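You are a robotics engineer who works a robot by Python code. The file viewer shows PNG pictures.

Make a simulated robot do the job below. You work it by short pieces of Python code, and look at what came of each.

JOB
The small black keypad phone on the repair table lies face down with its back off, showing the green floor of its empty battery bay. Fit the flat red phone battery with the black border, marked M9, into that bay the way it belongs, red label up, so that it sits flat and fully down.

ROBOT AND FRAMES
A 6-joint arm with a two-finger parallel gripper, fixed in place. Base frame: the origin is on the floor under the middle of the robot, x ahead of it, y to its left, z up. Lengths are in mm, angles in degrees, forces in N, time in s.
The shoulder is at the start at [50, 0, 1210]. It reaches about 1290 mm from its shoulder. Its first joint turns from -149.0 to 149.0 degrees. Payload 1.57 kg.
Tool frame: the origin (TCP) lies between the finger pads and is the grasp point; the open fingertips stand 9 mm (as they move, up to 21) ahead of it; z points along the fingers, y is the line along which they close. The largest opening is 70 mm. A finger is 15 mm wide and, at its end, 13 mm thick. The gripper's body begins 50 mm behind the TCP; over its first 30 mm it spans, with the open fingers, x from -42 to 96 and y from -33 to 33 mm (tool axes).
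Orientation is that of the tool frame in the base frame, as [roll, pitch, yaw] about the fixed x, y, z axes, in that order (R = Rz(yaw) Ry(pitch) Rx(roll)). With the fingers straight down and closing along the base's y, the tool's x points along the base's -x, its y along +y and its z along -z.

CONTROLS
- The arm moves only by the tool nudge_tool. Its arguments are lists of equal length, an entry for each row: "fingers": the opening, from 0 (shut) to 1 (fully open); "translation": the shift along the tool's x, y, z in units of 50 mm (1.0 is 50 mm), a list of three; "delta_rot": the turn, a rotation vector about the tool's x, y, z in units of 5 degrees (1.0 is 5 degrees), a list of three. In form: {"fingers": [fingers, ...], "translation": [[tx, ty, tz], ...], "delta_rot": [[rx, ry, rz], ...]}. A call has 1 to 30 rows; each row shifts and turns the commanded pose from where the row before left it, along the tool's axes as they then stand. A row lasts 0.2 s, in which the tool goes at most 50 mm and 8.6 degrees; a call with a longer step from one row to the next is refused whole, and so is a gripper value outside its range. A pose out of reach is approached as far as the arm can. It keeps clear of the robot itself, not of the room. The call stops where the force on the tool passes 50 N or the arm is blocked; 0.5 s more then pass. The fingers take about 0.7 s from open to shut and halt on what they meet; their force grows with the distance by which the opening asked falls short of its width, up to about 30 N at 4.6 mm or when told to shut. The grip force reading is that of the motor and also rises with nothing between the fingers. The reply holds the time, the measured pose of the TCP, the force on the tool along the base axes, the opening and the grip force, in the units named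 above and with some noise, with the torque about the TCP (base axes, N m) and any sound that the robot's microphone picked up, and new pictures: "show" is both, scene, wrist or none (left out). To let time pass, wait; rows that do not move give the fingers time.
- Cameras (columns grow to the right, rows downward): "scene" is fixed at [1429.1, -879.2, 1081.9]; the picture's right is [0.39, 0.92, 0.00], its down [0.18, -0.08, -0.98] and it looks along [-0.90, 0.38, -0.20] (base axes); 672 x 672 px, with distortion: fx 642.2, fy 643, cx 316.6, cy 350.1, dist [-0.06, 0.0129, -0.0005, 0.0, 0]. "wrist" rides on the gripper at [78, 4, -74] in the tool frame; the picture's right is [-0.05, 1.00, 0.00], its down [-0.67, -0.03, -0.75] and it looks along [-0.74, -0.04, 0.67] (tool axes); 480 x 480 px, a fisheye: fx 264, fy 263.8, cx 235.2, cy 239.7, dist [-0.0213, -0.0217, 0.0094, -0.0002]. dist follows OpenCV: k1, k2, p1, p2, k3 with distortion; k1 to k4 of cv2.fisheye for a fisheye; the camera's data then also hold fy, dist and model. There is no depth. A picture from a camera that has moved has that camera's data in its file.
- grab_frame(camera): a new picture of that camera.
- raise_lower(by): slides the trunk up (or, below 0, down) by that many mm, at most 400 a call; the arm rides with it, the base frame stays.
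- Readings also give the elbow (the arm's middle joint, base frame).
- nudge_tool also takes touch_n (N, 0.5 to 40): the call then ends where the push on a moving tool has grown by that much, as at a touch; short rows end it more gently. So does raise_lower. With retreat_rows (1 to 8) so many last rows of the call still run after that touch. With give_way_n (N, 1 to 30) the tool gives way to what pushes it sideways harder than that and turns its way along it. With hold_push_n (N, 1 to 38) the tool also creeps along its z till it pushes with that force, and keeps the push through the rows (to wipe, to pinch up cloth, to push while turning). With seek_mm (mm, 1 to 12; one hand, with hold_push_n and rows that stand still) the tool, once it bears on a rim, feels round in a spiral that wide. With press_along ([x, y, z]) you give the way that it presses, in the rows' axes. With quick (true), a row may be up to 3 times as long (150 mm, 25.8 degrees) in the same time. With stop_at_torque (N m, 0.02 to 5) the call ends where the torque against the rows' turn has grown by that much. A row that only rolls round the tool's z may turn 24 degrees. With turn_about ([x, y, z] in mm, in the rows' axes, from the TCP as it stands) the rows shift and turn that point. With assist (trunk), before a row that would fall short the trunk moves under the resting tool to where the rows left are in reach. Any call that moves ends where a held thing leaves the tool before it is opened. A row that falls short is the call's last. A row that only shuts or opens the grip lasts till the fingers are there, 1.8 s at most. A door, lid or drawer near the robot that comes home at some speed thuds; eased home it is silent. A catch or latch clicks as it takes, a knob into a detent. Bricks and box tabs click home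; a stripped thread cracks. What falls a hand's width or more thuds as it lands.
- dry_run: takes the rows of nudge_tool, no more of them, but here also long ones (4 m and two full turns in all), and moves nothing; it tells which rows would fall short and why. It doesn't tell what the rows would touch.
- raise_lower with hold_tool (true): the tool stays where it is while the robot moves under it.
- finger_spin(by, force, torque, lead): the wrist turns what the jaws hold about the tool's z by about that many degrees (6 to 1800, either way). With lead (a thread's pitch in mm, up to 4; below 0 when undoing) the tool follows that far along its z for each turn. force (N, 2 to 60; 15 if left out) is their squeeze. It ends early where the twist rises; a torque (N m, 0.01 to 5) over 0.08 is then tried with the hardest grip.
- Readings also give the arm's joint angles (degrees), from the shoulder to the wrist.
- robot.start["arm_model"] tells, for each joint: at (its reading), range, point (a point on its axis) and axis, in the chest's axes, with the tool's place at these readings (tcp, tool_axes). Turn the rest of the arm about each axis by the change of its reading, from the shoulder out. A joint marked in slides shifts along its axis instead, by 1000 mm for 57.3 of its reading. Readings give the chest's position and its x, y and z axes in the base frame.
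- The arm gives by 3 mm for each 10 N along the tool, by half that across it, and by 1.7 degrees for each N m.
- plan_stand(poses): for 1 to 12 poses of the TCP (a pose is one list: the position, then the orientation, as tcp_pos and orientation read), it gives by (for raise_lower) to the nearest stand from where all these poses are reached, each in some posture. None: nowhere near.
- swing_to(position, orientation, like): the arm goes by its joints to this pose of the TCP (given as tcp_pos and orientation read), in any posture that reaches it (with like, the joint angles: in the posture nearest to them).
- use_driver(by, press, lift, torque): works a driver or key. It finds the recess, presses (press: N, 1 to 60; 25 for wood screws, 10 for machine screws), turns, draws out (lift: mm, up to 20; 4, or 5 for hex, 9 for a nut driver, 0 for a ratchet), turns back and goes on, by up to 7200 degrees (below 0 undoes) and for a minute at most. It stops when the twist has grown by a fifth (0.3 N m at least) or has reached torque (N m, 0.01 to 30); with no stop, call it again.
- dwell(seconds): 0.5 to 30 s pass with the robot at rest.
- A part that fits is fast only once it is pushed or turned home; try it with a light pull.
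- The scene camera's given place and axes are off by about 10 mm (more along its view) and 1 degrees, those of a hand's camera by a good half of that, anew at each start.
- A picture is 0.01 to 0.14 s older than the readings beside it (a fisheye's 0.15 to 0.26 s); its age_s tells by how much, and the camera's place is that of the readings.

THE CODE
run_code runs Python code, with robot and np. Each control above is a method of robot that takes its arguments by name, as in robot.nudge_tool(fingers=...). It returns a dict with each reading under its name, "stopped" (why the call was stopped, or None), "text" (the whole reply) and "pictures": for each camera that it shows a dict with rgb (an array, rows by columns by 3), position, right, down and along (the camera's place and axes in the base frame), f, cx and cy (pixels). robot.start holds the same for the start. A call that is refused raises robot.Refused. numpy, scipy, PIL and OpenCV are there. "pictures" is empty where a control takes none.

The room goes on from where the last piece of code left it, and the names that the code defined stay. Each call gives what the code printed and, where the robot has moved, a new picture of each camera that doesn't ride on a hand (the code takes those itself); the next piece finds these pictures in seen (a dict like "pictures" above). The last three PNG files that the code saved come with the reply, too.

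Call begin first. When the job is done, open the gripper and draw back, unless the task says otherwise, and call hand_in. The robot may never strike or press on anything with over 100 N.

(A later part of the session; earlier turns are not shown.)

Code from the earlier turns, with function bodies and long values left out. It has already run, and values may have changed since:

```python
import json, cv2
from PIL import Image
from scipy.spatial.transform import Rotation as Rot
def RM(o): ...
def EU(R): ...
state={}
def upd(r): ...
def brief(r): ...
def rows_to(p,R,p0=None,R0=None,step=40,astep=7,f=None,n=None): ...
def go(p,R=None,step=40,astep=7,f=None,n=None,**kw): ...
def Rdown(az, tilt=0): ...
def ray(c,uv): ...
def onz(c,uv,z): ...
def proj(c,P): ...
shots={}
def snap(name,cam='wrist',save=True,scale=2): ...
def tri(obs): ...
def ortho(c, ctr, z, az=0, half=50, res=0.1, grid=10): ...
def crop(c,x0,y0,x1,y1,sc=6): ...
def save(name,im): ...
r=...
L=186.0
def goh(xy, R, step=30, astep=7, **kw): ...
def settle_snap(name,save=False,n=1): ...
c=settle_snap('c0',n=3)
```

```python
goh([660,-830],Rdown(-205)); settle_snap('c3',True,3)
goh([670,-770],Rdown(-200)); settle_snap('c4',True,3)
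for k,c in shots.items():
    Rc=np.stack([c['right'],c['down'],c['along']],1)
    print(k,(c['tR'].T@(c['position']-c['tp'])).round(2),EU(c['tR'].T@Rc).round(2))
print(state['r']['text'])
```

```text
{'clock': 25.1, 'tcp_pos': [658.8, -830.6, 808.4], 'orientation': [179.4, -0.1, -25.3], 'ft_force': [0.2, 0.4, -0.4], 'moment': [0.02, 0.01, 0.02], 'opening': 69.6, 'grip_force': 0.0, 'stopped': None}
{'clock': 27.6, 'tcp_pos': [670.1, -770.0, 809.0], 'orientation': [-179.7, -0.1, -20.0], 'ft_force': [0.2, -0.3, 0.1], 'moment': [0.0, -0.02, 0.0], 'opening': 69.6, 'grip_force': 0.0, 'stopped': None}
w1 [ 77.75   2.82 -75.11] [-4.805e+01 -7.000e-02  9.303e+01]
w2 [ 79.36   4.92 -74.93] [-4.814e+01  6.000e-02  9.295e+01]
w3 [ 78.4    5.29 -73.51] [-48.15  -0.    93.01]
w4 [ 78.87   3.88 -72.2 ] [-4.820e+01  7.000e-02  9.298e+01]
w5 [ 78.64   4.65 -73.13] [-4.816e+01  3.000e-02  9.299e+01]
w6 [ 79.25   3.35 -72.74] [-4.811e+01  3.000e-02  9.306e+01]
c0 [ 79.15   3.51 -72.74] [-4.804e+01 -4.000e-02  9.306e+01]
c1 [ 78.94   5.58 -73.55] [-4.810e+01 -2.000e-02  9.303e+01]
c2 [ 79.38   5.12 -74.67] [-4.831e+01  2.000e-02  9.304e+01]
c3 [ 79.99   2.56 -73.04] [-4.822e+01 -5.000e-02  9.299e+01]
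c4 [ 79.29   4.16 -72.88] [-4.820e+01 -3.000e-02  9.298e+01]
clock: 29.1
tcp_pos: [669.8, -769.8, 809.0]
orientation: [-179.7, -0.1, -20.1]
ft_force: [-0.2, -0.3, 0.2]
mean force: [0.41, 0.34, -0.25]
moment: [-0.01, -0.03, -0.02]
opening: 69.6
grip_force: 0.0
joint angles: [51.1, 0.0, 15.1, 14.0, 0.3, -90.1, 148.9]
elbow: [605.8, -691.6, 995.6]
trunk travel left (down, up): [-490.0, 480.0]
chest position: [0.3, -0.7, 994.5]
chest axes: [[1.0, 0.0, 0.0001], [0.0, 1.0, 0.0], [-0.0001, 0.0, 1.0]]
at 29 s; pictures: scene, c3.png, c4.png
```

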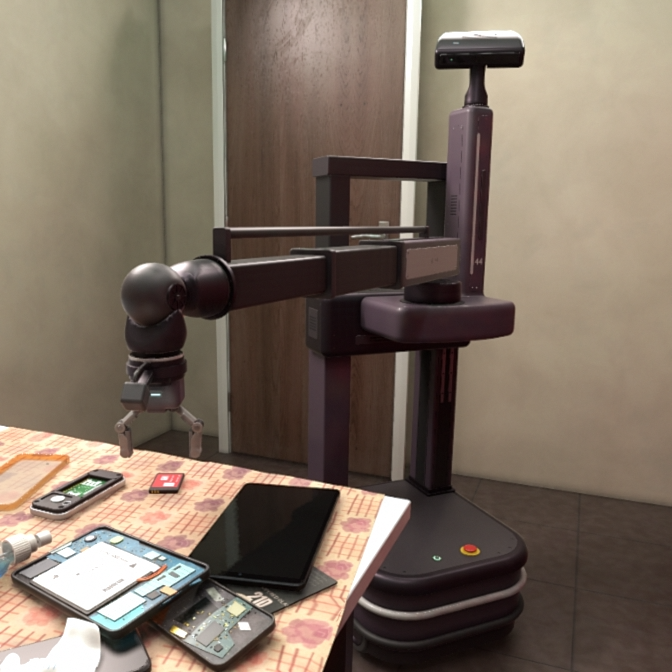

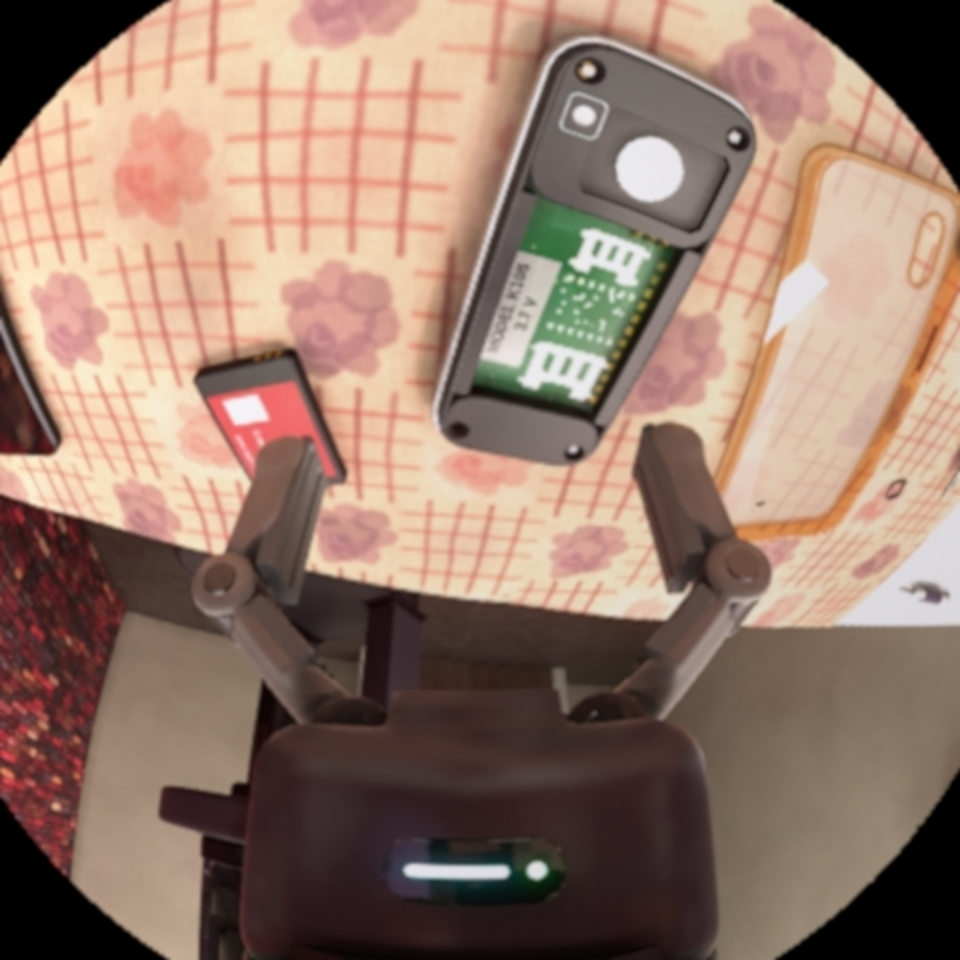

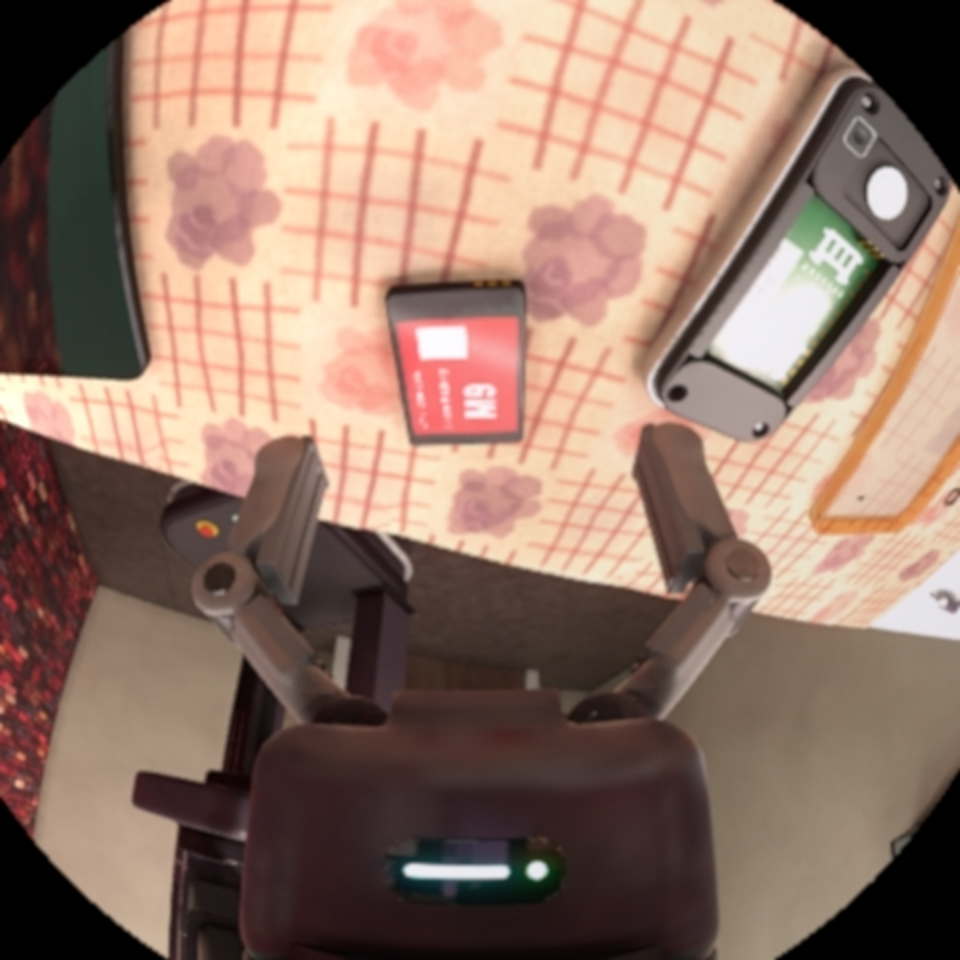

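```python
goh([660,-790],Rdown(-110)); settle_snap('c5',False,3)
goh([660,-790],Rdown(-20)); settle_snap('c6',False,3)
goh([655,-820],Rdown(40)); settle_snap('c7',True,3)
goh([660,-850],Rdown(-38,25)); settle_snap('c8',True,3)
goh([650,-840],Rdown(-38,-20)); settle_snap('c9',True,3)
print(state['r']['text'])
```

```text
{'clock': 32.1, 'tcp_pos': [661.3, -789.7, 808.5], 'orientation': [179.8, -0.3, 70.0], 'ft_force': [0.0, 0.1, -0.2], 'moment': [0.0, 0.02, 0.02], 'opening': 69.6, 'grip_force': 0.1, 'stopped': None}
{'clock': 36.5, 'tcp_pos': [659.6, -788.6, 809.1], 'orientation': [-179.8, 0.0, 160.5], 'ft_force': [-0.1, 0.8, 0.1], 'moment': [-0.01, 0.01, -0.01], 'opening': 69.6, 'grip_force': 0.0, 'stopped': None}
{'clock': 40.2, 'tcp_pos': [656.0, -821.9, 809.8], 'orientation': [179.9, 0.0, -139.7], 'ft_force': [0.9, 0.3, 0.0], 'moment': [0.0, 0.01, -0.01], 'opening': 69.6, 'grip_force': 0.0, 'stopped': None}
{'clock': 44.4, 'tcp_pos': [658.7, -845.8, 823.5], 'orientation': [178.7, -23.5, 148.5], 'ft_force': [0.3, 0.2, 0.3], 'moment': [-0.01, 0.02, -0.01], 'opening': 69.6, 'grip_force': 0.0, 'stopped': None}
['out of reach, approached as far as the arm can: row 12 (row 12: joint 2, 3 at its end (1 is at the shoulder); short by 4.0 mm and 6.0 degrees)']
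{'clock': 47.7, 'tcp_pos': [651.3, -839.4, 819.9], 'orientation': [179.8, 20.2, 142.0], 'ft_force': [-0.4, 0.1, 0.4], 'moment': [0.03, 0.01, -0.01], 'opening': 69.6, 'grip_force': 0.1, 'stopped': None}
clock: 49.2
tcp_pos: [651.5, -839.5, 819.8]
orientation: [179.8, 20.2, 142.0]
ft_force: [1.0, -0.2, 0.4]
mean force: [-0.27, 0.09, -0.07]
moment: [-0.02, 0.02, 0.0]
opening: 69.6
grip_force: 0.0
joint angles: [55.5, 0.0, 14.2, 13.9, 6.5, -70.9, -18.7]
elbow: [541.7, -718.5, 995.7]
trunk travel left (down, up): [-490.0, 480.0]
chest position: [0.4, 0.0, 994.0]
chest axes: [[1.0, 0.0, 0.0001], [0.0, 1.0, 0.0], [-0.0001, 0.0, 1.0]]
at 49 s; pictures: scene, c7.png, c8.png, c9.png
```

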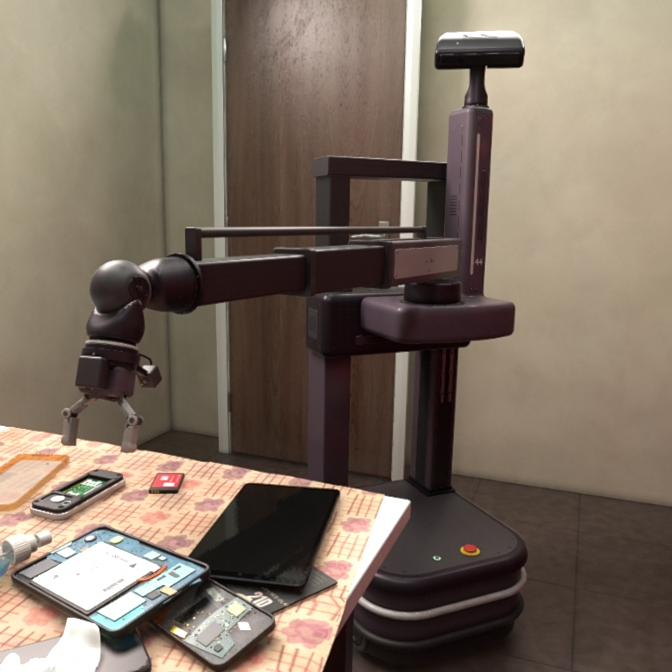

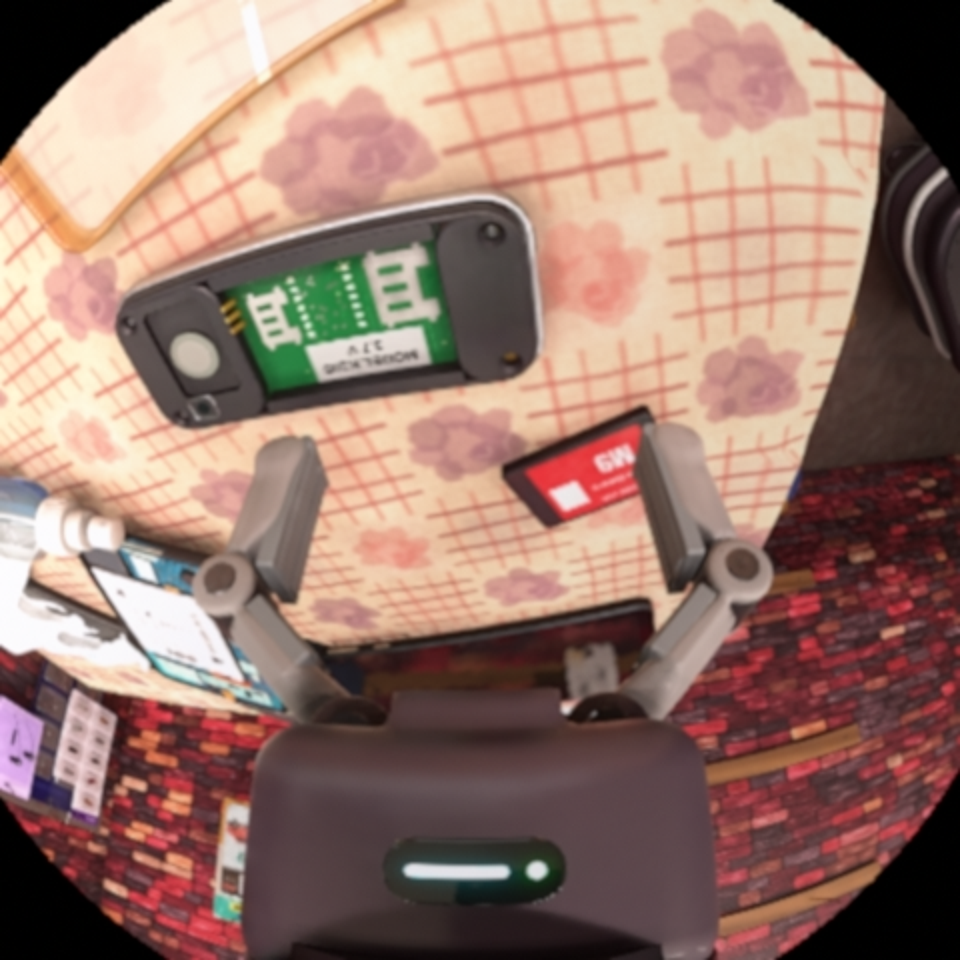

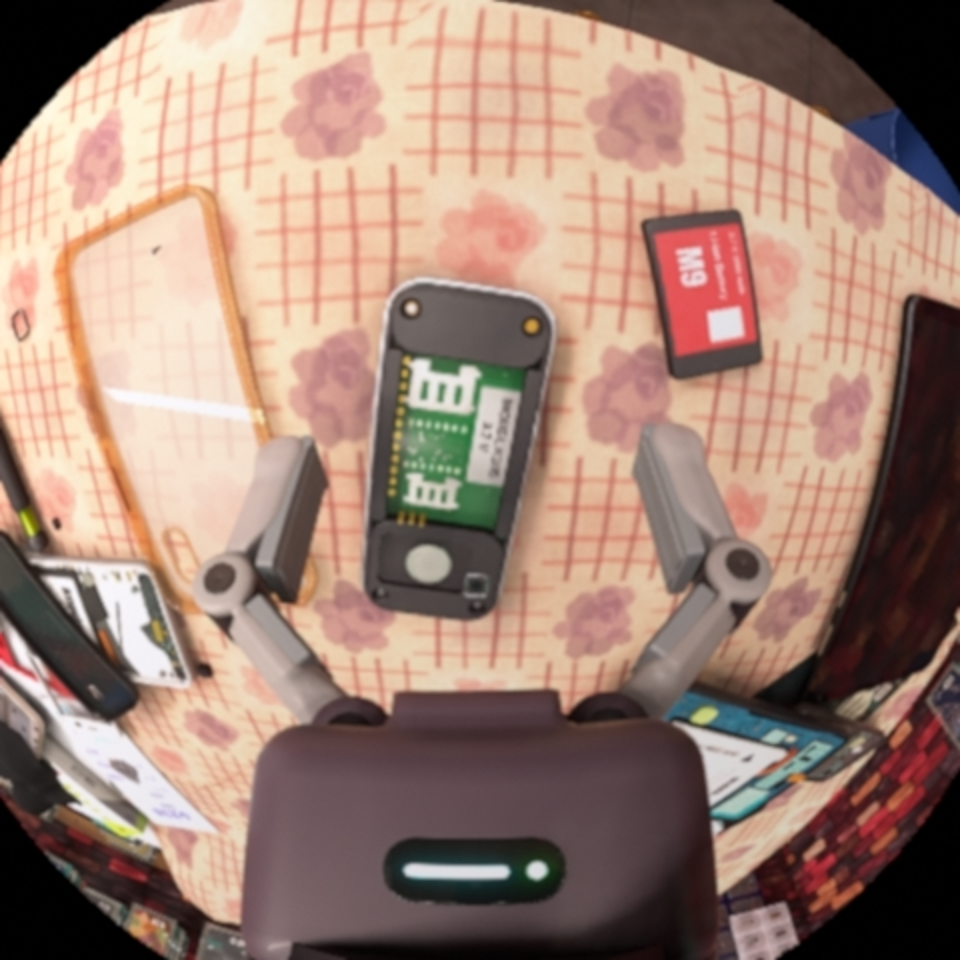

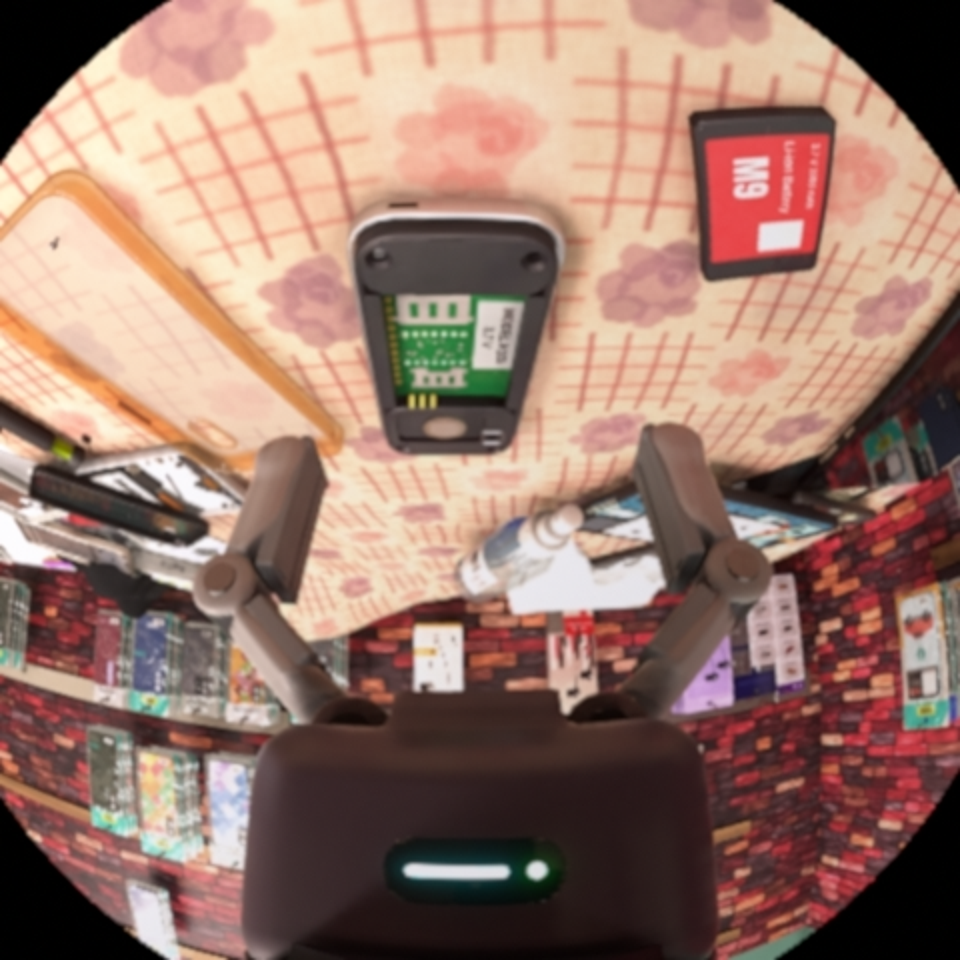

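```python
import time
from scipy.optimize import least_squares
def camR(c): 
    M=np.stack([c['right'],c['down'],c['along']],1); u,_,vt=np.linalg.svd(M); return u@vt
def withpose(c,p,R):
    d=dict(c); d['position']=p; d['right'],d['down'],d['along']=R[:,0],R[:,1],R[:,2]; return d
def corr(c,x):
    R=camR(c); return withpose(c,c['position']+R@x[:3],R@Rot.from_rotvec(np.radians(x[3:6])).as_matrix())
gm=np.zeros((480,480),np.uint8); cv2.circle(gm,(235,240),255,1,-1)
for poly in ([[125,222],[160,215],[168,245],[152,305],[185,342],[290,342],[330,300],[312,230],[322,207],[352,208],[392,280],[380,305],[335,360],[365,375],[365,480],[115,480],[118,370],[145,360],[92,300],[95,275]],):
    pass
cv2.fillPoly(gm,[np.array([[125,218],[160,214],[168,245],[152,305],[195,345],[145,365],[92,300],[95,275]])],0)
cv2.fillPoly(gm,[np.array([[285,345],[330,300],[312,230],[322,207],[354,208],[392,280],[380,305],[335,362]])],0)
gm[340:,115:365]=0; gm[:4]=0; gm[:,:4]=0; gm[:,-4:]=0; gm[-4:]=0
x0,x1,y0,y1,res=570,790,-980,-660,0.4
gx,gy=np.meshgrid(np.arange(x0,x1,res),np.arange(y0,y1,res))
def orth2(c,z):
    P=np.stack([gx,gy,np.full_like(gx,z)],-1).reshape(-1,3)
    uv=proj(c,P).reshape(*gx.shape,2).astype(np.float32)
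    im=cv2.remap(c['rgb'],uv[...,0],uv[...,1],cv2.INTER_CUBIC)
    m=cv2.remap(gm,uv[...,0],uv[...,1],cv2.INTER_NEAREST)
    D=P-c['position']; dist=np.linalg.norm(D,axis=1)
    m&=((dist<230)&(-D[:,2]/dist>0.5)).reshape(gx.shape).astype(np.uint8)
    return im,m
names=['w3','w4','w5','c0','c1','c2','c3','c4','c5','c6','c7','c8','c9']
O={k:orth2(shots[k],758) for k in names}
save('o',np.hstack([O[k][0]*O[k][1][...,None] for k in ['c0','c3','c7']]))
```

```text
at 49 s; pictures: o.png
```

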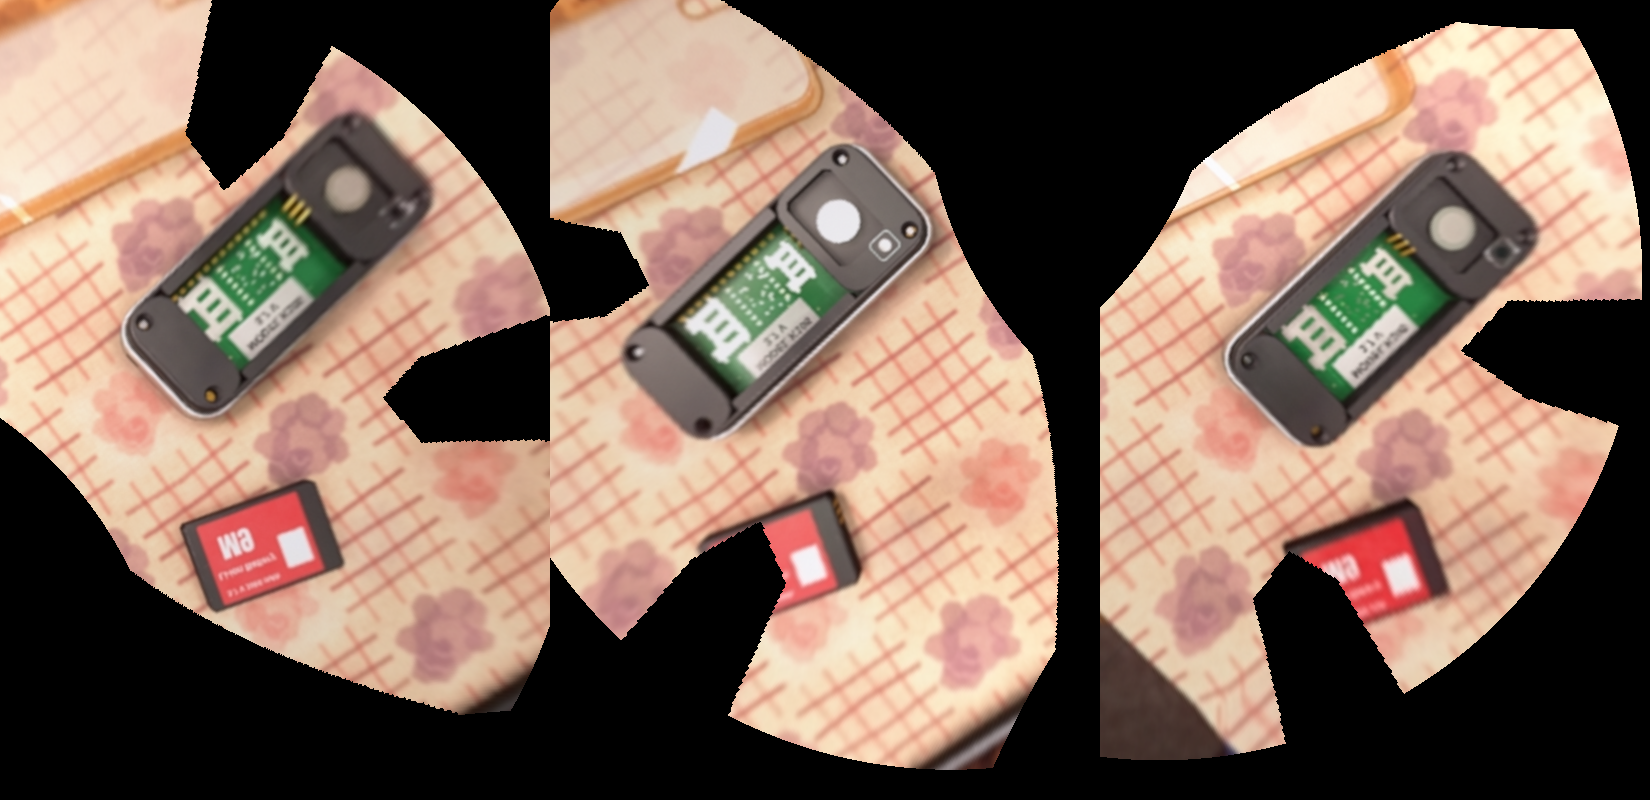

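```python
wm=np.ones(gx.shape,np.uint8)
cv2.fillPoly(wm,[np.array([[55,345],[290,115],[365,95],[450,195],[435,250],[210,465],[130,450]])],0)
cv2.fillPoly(wm,[np.array([[135,525],[310,465],[360,575],[185,640]])],0)
cv2.fillPoly(wm,[np.array([[0,0],[300,0],[330,110],[0,265]])],0)
cv2.fillPoly(wm,[np.array([[0,420],[130,620],[260,800],[0,800]])],0)
cv2.fillPoly(wm,[np.array([[330,800],[550,640],[550,800]])],0)
def feat(im):
    g=im[...,1].astype(np.float32); g=np.log(g+20)
    return cv2.GaussianBlur(g,(0,0),1.2)-cv2.GaussianBlur(g,(0,0),12)
def match(cams,z,S=22,h=28,thr=0.75):
    O={k:orth2(c,z) for k,c in cams.items()}
    F={k:feat(O[k][0]) for k in cams}
    M={k:cv2.erode(O[k][1]&wm,np.ones((2*h+1,2*h+1),np.uint8),borderValue=0) for k in cams}
    tracks=[]
    for j in range(h+S,gx.shape[0]-h-S,22):
        for i in range(h+S,gx.shape[1]-h-S,22):
            ks=[k for k in cams if M[k][j,i]]
            if len(ks)<2: continue
            P=np.array([gx[j,i],gy[j,i],z])
            ks.sort(key=lambda k:np.linalg.norm(cams[k]['position']-P))
            k0=ks[0]; T=F[k0][j-h:j+h+1,i-h:i+h+1]
            tr=[(k0,proj(cams[k0],P)[0])]
            for k in ks[1:]:
                Rr=cv2.matchTemplate(F[k][j-h-S:j+h+S+1,i-h-S:i+h+S+1],T,cv2.TM_CCOEFF_NORMED)
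                _,mx,_,(a,b)=cv2.minMaxLoc(Rr)
                if mx<thr or not(0<a<2*S and 0<b<2*S): continue
                da=0.5*(Rr[b,a-1]-Rr[b,a+1])/(Rr[b,a-1]-2*mx+Rr[b,a+1]); db=0.5*(Rr[b-1,a]-Rr[b+1,a])/(Rr[b-1,a]-2*mx+Rr[b+1,a])
                tr.append((k,proj(cams[k],P+np.array([a+da-S,b+db-S,0])*res)[0]))
            if len(tr)>1: tracks.append(tr)
    return tracks
def prep(tracks):
    D={}
    for t,tr in enumerate(tracks):
        for k,uv in tr: D.setdefault(k,[]).append((t,*uv))
    out={}
    for k,v in D.items():
        v=np.array(v); c=withpose(shots[k],np.zeros(3),np.eye(3)); out[k]=(v[:,0].astype(int),ray(c,v[:,1:]))
    return out
def resid(cams,z,D,nt):
    Ps=[];ids=[]
    for k,(t,d) in D.items():
        c=cams[k]; dw=d@camR(c).T; Ps.append((c['position']+dw*((z-c['position'][2])/dw[:,2])[:,None])[:,:2]); ids.append(t)
    Ps=np.vstack(Ps);ids=np.concatenate(ids)
    cnt=np.bincount(ids,minlength=nt); m=np.stack([np.bincount(ids,Ps[:,a],nt)/np.maximum(cnt,1) for a in (0,1)],1)
    return (Ps-m[ids]).ravel()
Rtc=Rot.from_euler('xyz',[-48.15,0,93.01],degrees=True).as_matrix()
def viaT(c): return withpose(c,c['tp']+c['tR']@np.array([78.5,4,-73.8]),c['tR']@Rtc)
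cams={k:shots[k] for k in names}; z=758
for it in range(3):
    tracks=match(cams,z,S=22 if it==0 else 8); D=prep(tracks)
    for lab,base in (('tcp',lambda c:viaT(c)),('cam',lambda c:c)):
        f=lambda x: resid({k:corr(base(shots[k]),x) for k in names},x[6],D,len(tracks))
        sol=least_squares(f,np.r_[np.zeros(6),758],loss='soft_l1',f_scale=0.3)
        print(it,lab,len(tracks),sol.x.round(2),np.median(np.abs(sol.fun)).round(3),np.std(sol.fun).round(3))
    X=sol.x; z=X[6]; cams={k:corr(shots[k],X) for k in names}
```

```text
0 tcp 148 [-1.980e+00 -4.560e+00  7.900e-01 -0.000e+00  3.000e-02 -5.000e-02
  7.585e+02] 0.523 1.842
0 cam 148 [-3.2500e+00 -4.7400e+00  4.2000e-01 -6.9000e-01  5.1000e-01 -8.0000e-02
  7.5994e+02] 0.501 1.724
1 tcp 161 [-1.9900e+00 -1.8000e+00 -3.3000e-01  6.7000e-01  1.2000e-01 -2.5000e-01
  7.6075e+02] 0.226 0.51
1 cam 161 [-2.8900e+00 -2.6000e+00 -7.1000e-01 -1.5000e-01  4.0000e-01 -4.0000e-02
  7.6181e+02] 0.294 0.452
2 tcp 163 [-2.0400e+00 -1.8900e+00 -4.7000e-01  6.3000e-01  1.4000e-01 -2.7000e-01
  7.6071e+02] 0.273 0.538
2 cam 163 [-2.4800e+00 -1.3600e+00 -2.3000e-01  3.2000e-01  3.1000e-01 -6.0000e-02
  7.6219e+02] 0.369 0.544
at 49 s; pictures: none, as the robot has not moved
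```

```python
np.set_printoptions(suppress=True,linewidth=160)
def avgc(c):
    a=viaT(c); return withpose(c,(a['position']+c['position'])/2,Rot.from_matrix([camR(a),camR(c)]).mean().as_matrix())
def build(x):
    out={}
    for i,k in enumerate(names):
        c=corr(avgc(shots[k]),x); e=x[7+6*i:13+6*i]
        out[k]=withpose(c,c['position']+e[:3],Rot.from_rotvec(np.radians(e[3:])).as_matrix()@camR(c))
    return out
x=np.r_[X,np.zeros(6*len(names))]
for it in range(4):
    tracks=match(cams,z,S=12 if it<2 else 5,thr=0.8); D=prep(tracks)
    def f(x):
        r_=resid(build(x),x[6],D,len(tracks))/0.15
        r_=np.sign(r_)*np.sqrt(2*(np.sqrt(1+r_**2)-1))
        e=x[7:].reshape(-1,6)
        return np.r_[r_,(e[:,:3]/0.6).ravel(),(e[:,3:]/0.12).ravel(),x[:3]/4,x[3:6]/0.6]
    sol=least_squares(f,x,max_nfev=15); x=sol.x; cams=build(x); z=x[6]
    r_=resid(cams,z,D,len(tracks)); print(len(tracks),x[:7].round(2),np.median(np.abs(r_)).round(3),r_.std().round(3))
for i,k in enumerate(names):
    print(k,len(D[k][0]),x[7+6*i:13+6*i].round(2),(cams[k]['position']-corr(shots[k],x)['position']).round(2),(cams[k]['position']-corr(viaT(shots[k]),x)['position']).round(2))
X=x[:6].copy(); ZT=z
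```

```text
170 [ -1.11  -1.12  -0.17   0.47  -0.14  -0.05 762.72] 0.041 0.258
167 [ -1.06  -1.19  -0.55   0.48  -0.18  -0.   762.35] 0.02 0.061
156 [ -1.09  -1.18  -0.57   0.48  -0.16  -0.04 762.33] 0.017 0.06
156 [ -1.08  -1.16  -0.57   0.49  -0.16  -0.03 762.35] 0.017 0.059
w3 32 [ 1.28 -1.   -1.12 -0.05 -0.06  0.15] [ 0.73 -1.33 -0.98] [ 1.84 -0.67 -1.26]
w4 89 [-1.98  2.3   0.32  0.21  0.03 -1.63] [-1.78  2.3   1.12] [-2.18  2.31 -0.48]
w5 76 [ 0.3  -0.66 -0.39  0.05 -0.03  0.13] [ 0.15 -0.96 -0.05] [ 0.44 -0.36 -0.72]
c0 56 [ 0.6  -0.1  -0.2  -0.07 -0.02  0.13] [ 1.01 -0.11  0.33] [ 0.19 -0.09 -0.73]
c1 57 [-0.66  0.28  0.13 -0.03 -0.05  0.07] [-1.47  0.14  0.26] [0.14 0.43 0.01]
c2 27 [ 0.05 -0.32 -0.55  0.04  0.03  0.07] [-0.62 -0.06 -0.98] [ 0.71 -0.59 -0.12]
c3 97 [ 0.21 -0.08  0.44 -0.01 -0.06  0.16] [-0.77 -0.4   0.83] [1.19 0.25 0.06]
c4 78 [ 0.5   0.22  0.55  0.04 -0.08  0.14] [0.16 0.43 1.01] [0.85 0.01 0.09]
c5 82 [-0.41  0.1   1.02 -0.04  0.06  0.14] [-1.15  0.15  1.46] [0.33 0.05 0.57]
c6 77 [ 0.12 -1.08 -0.18 -0.07  0.04  0.19] [-0.24 -0.53 -0.38] [ 0.47 -1.62  0.03]
c7 45 [ 0.03  0.21 -0.56 -0.01  0.01  0.18] [-0.26 -0.12 -0.26] [ 0.32  0.54 -0.87]
c8 54 [ 0.1   0.14  0.24  0.07 -0.02  0.13] [ 0.38 -0.2   0.57] [-0.17  0.49 -0.08]
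c9 19 [-0.13 -0.02  0.29 -0.09  0.01  0.1 ] [-0.15 -0.09  0.57] [-0.11  0.04  0.  ]
at 49 s; pictures: none, as the robot has not moved
```

```python
wt=np.array([0.15 if k[0]=='w' else 1 for k in names])[:,None]
def f(x):
    r_=resid(build(x),x[6],D,len(tracks))/0.1
    r_=np.sign(r_)*np.sqrt(2*(np.sqrt(1+r_**2)-1))
    e=x[7:].reshape(-1,6)*wt
    return np.r_[r_,(e[:,:3]/0.5).ravel(),(e[:,3:]/0.06).ravel(),x[:3]/4,x[3:6]/0.6]
sol=least_squares(f,x,max_nfev=25); x=sol.x; cams=build(x); ZT=x[6]; X=x[:6].copy()
print(x[:7].round(2)); cov=np.linalg.inv(sol.jac.T@sol.jac); print(np.sqrt(np.diag(cov))[:7].round(2))
for i,k in enumerate(names): print(k,x[7+6*i:13+6*i].round(2))
def ncc(a,b):
    a=a-a.mean();b=b-b.mean(); return (a*b).sum()/np.sqrt((a*a).sum()*(b*b).sum())
def zscan(ctr,half,ks,zs,az=0):
    out=[]
    for z_ in zs:
        I=[ortho(cams[k],ctr,z_,az,half,0.2,0)[...,1].astype(float) for k in ks]
        I=[cv2.GaussianBlur(i,(0,0),1)-cv2.GaussianBlur(i,(0,0),10) for i in I]
        out.append(np.mean([ncc(I[a],I[b]) for a in range(len(I)) for b in range(a)]))
    return zs[int(np.argmax(out))].round(2),np.max(out).round(2)
print('batt',zscan([673,-764],12,['c0','c4','c6','c8','c9','w4'],np.arange(762,775,0.1)))
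print('floor',zscan([668,-865],9,['c0','c1','c3','c7','c8','w5'],np.arange(762,778,0.1)))
save('o',np.hstack([ortho(cams[k],[668,-864],776,-42,60,0.15) for k in ['c8','c3']]))
```

```text
[ -1.31  -1.09  -0.12   0.49  -0.04  -0.18 762.49]
[0.24 0.7  0.86 0.02 0.1  0.09 0.97]
w3 [ 1.5  -1.44 -1.42  0.01 -0.05  0.04]
w4 [-2.02  2.8   0.15  0.11  0.05 -1.88]
w5 [ 0.24 -0.32 -0.47  0.09 -0.03  0.02]
c0 [ 0.59  0.16 -0.28 -0.05 -0.02  0.  ]
c1 [-0.58  0.43  0.03 -0.03 -0.08 -0.06]
c2 [ 0.09 -0.31 -0.68  0.02  0.02 -0.05]
c3 [ 0.07 -0.17  0.3  -0.02 -0.04  0.02]
c4 [ 0.3  -0.09  0.41  0.01 -0.04  0.01]
c5 [-0.41 -0.05  0.92 -0.04  0.03  0.01]
c6 [ 0.02 -1.   -0.27 -0.04  0.04  0.06]
c7 [-0.14  0.34 -0.67  0.01  0.03  0.05]
c8 [ 0.14  0.46  0.11  0.03  0.02 -0.  ]
c9 [-0.09  0.21  0.18 -0.02 -0.03 -0.01]
batt (np.float64(767.8), np.float64(0.97))
floor (np.float64(769.5), np.float64(0.89))
at 49 s; pictures: o.png
```

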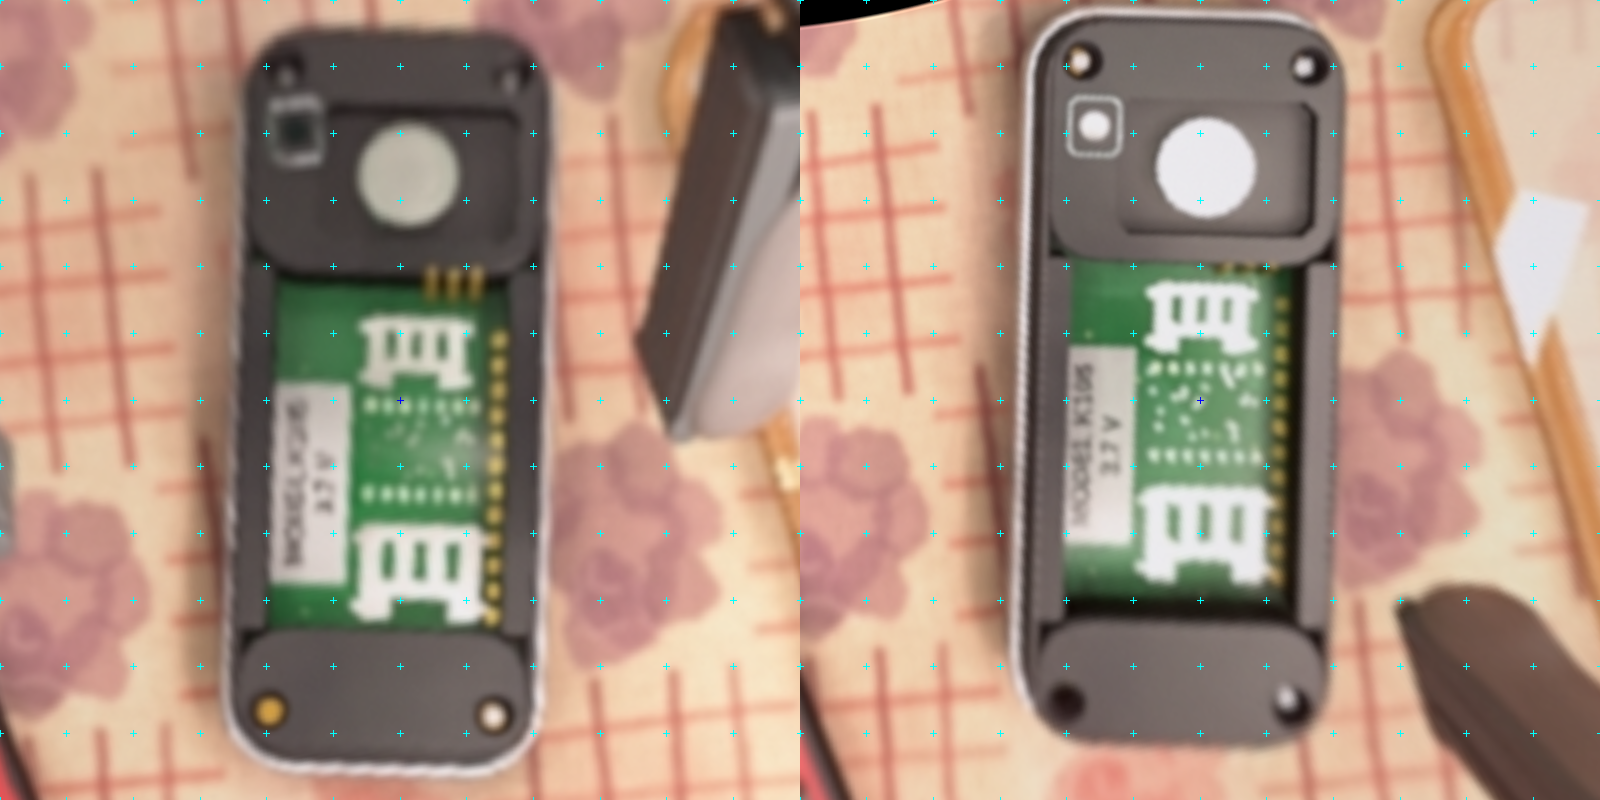

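```python
def gam(im,g=0.6): return (255*(im/255.)**g).astype(np.uint8)
PH=-43.6; a=np.radians(PH); eu=np.array([np.cos(a),np.sin(a),0]); er=np.array([np.sin(a),-np.cos(a),0])
BC=np.array([668,-864,0])-8*eu-1.5*er
print(BC)
for nm,o in (('camring',(-14,48)),('spk',(2,42)),('lowL',(-17,-38)),('lowR',(17,-38))):
    p=BC+o[0]*er+o[1]*eu
    print(nm,zscan(p,6,['c0','c2','c3','c7','c8','w5'],np.arange(770,780,0.1)))
save('o1',np.hstack([gam(ortho(cams[k],BC,775,PH,35,0.1,5))[:,100:600] for k in ['w5','c3','c8']]))
save('o2',np.hstack([gam(ortho(cams[k],BC,775,PH,35,0.1,5))[:,100:600] for k in ['c1','c2','c7']]))
```

```text
[ 663.24105442 -857.39678586    0.        ]
camring (np.float64(775.1), np.float64(0.42))
spk (np.float64(774.7), np.float64(0.92))
lowL (np.float64(770.0), np.float64(0.52))
lowR (np.float64(773.4), np.float64(0.6))
at 49 s; pictures: o1.png, o2.png
```

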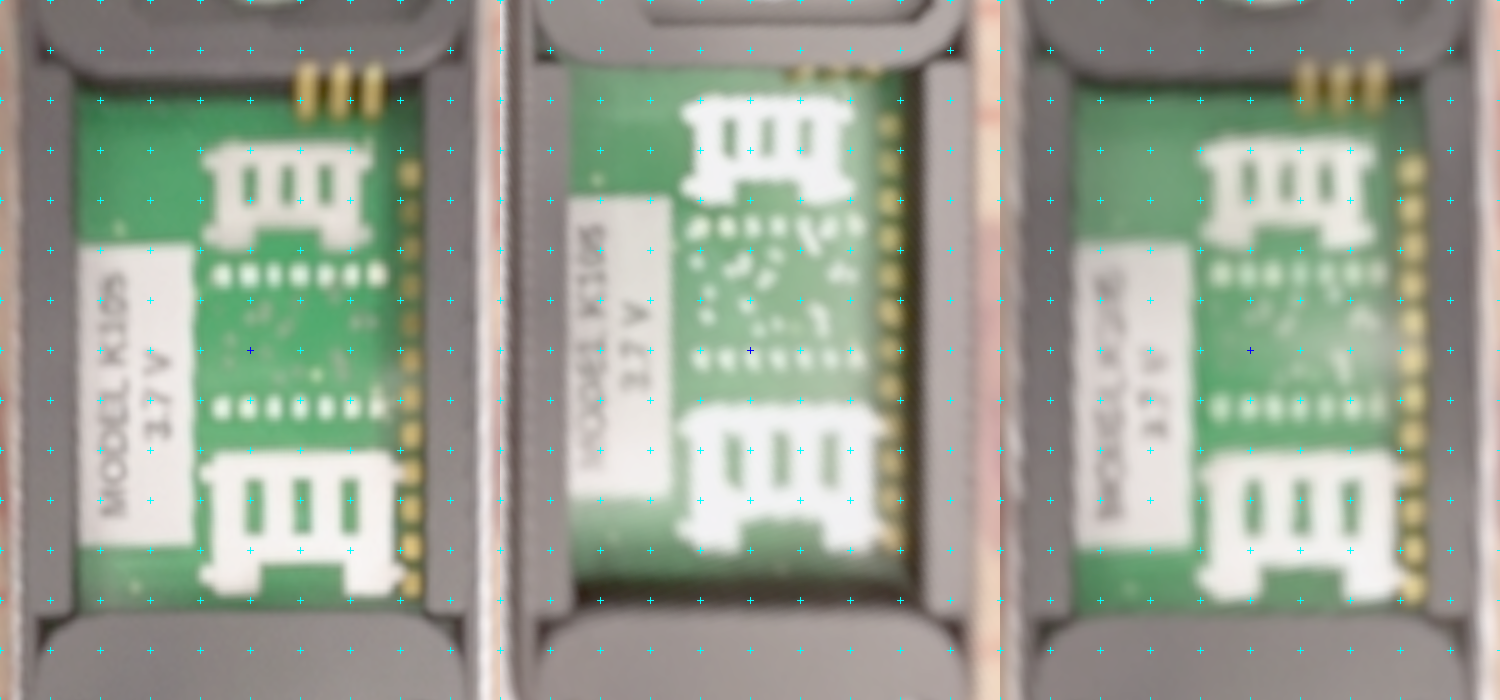

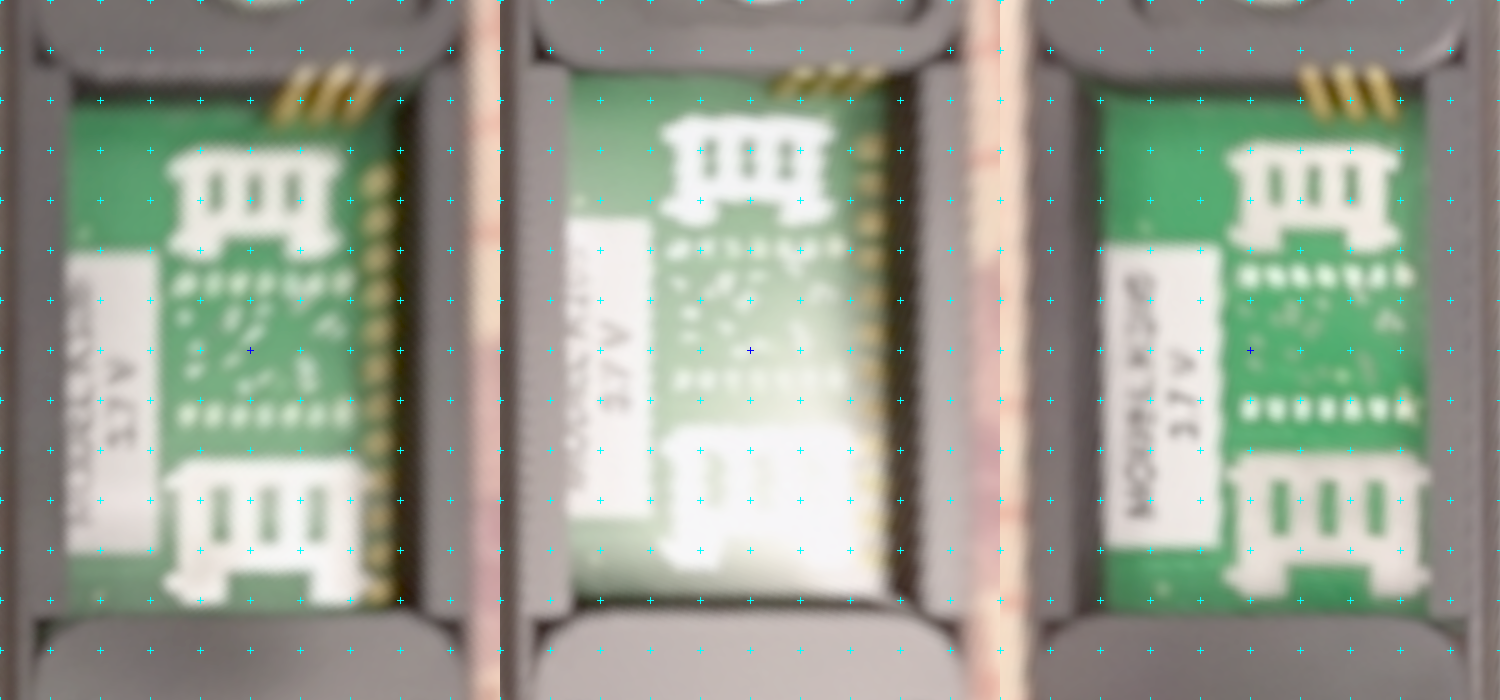

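```python
def opx(k,px,ctr=BC,z=775,e=(eu,er),c0=(250,350),res=0.1):
    P=np.array([ctr[0],ctr[1],z])+(px[0]-c0[0])*res*e[1]-(px[1]-c0[1])*res*e[0]
    return (cams[k],proj(cams[k],P)[0])
def loc(P): return np.array([(P-BC)@er,(P-BC)@eu,P[2]]).round(2)
P,e=tri([opx('w5',(340,118)),opx('c1',(312,122)),opx('c2',(311,93)),opx('c7',(358,118)),opx('c3',(332,77))]); print('pin bottom',loc(P),e)
P,e=tri([opx('w5',(341,65)),opx('c1',(343,67)),opx('c2',(341,68)),opx('c7',(342,68))]); print('pin top',loc(P),e)
BH=-20; BT=np.array([673,-764,0.])
save('o1',np.hstack([gam(ortho(cams[k],BT,767.8,BH,35,0.1,5))[:,100:600] for k in ['c0','c4','c6']]))
save('o2',np.hstack([gam(crop(cams['c9'],185,180,245,230,10)),gam(crop(cams['c7'],95,130,155,180,10)),]))
save('o3',np.hstack([gam(crop(cams['c2'],290,160,350,210,10)),gam(crop(cams['c3'],295,95,355,145,10)),]))
```

```text
pin bottom [  9.32  26.   770.84] [array([-0.3,  0.3]), array([-0.1,  0.4]), array([-0.3,  0.1]), array([-0.7, -0.4]), array([-1.7, -0.1])]
pin top [  9.15  28.25 775.07] [array([-0.1, -0.3]), array([ 0.1, -0.1]), array([0.1, 0.1]), array([-0.1,  0.2])]
at 49 s; pictures: o1.png, o2.png, o3.png
```

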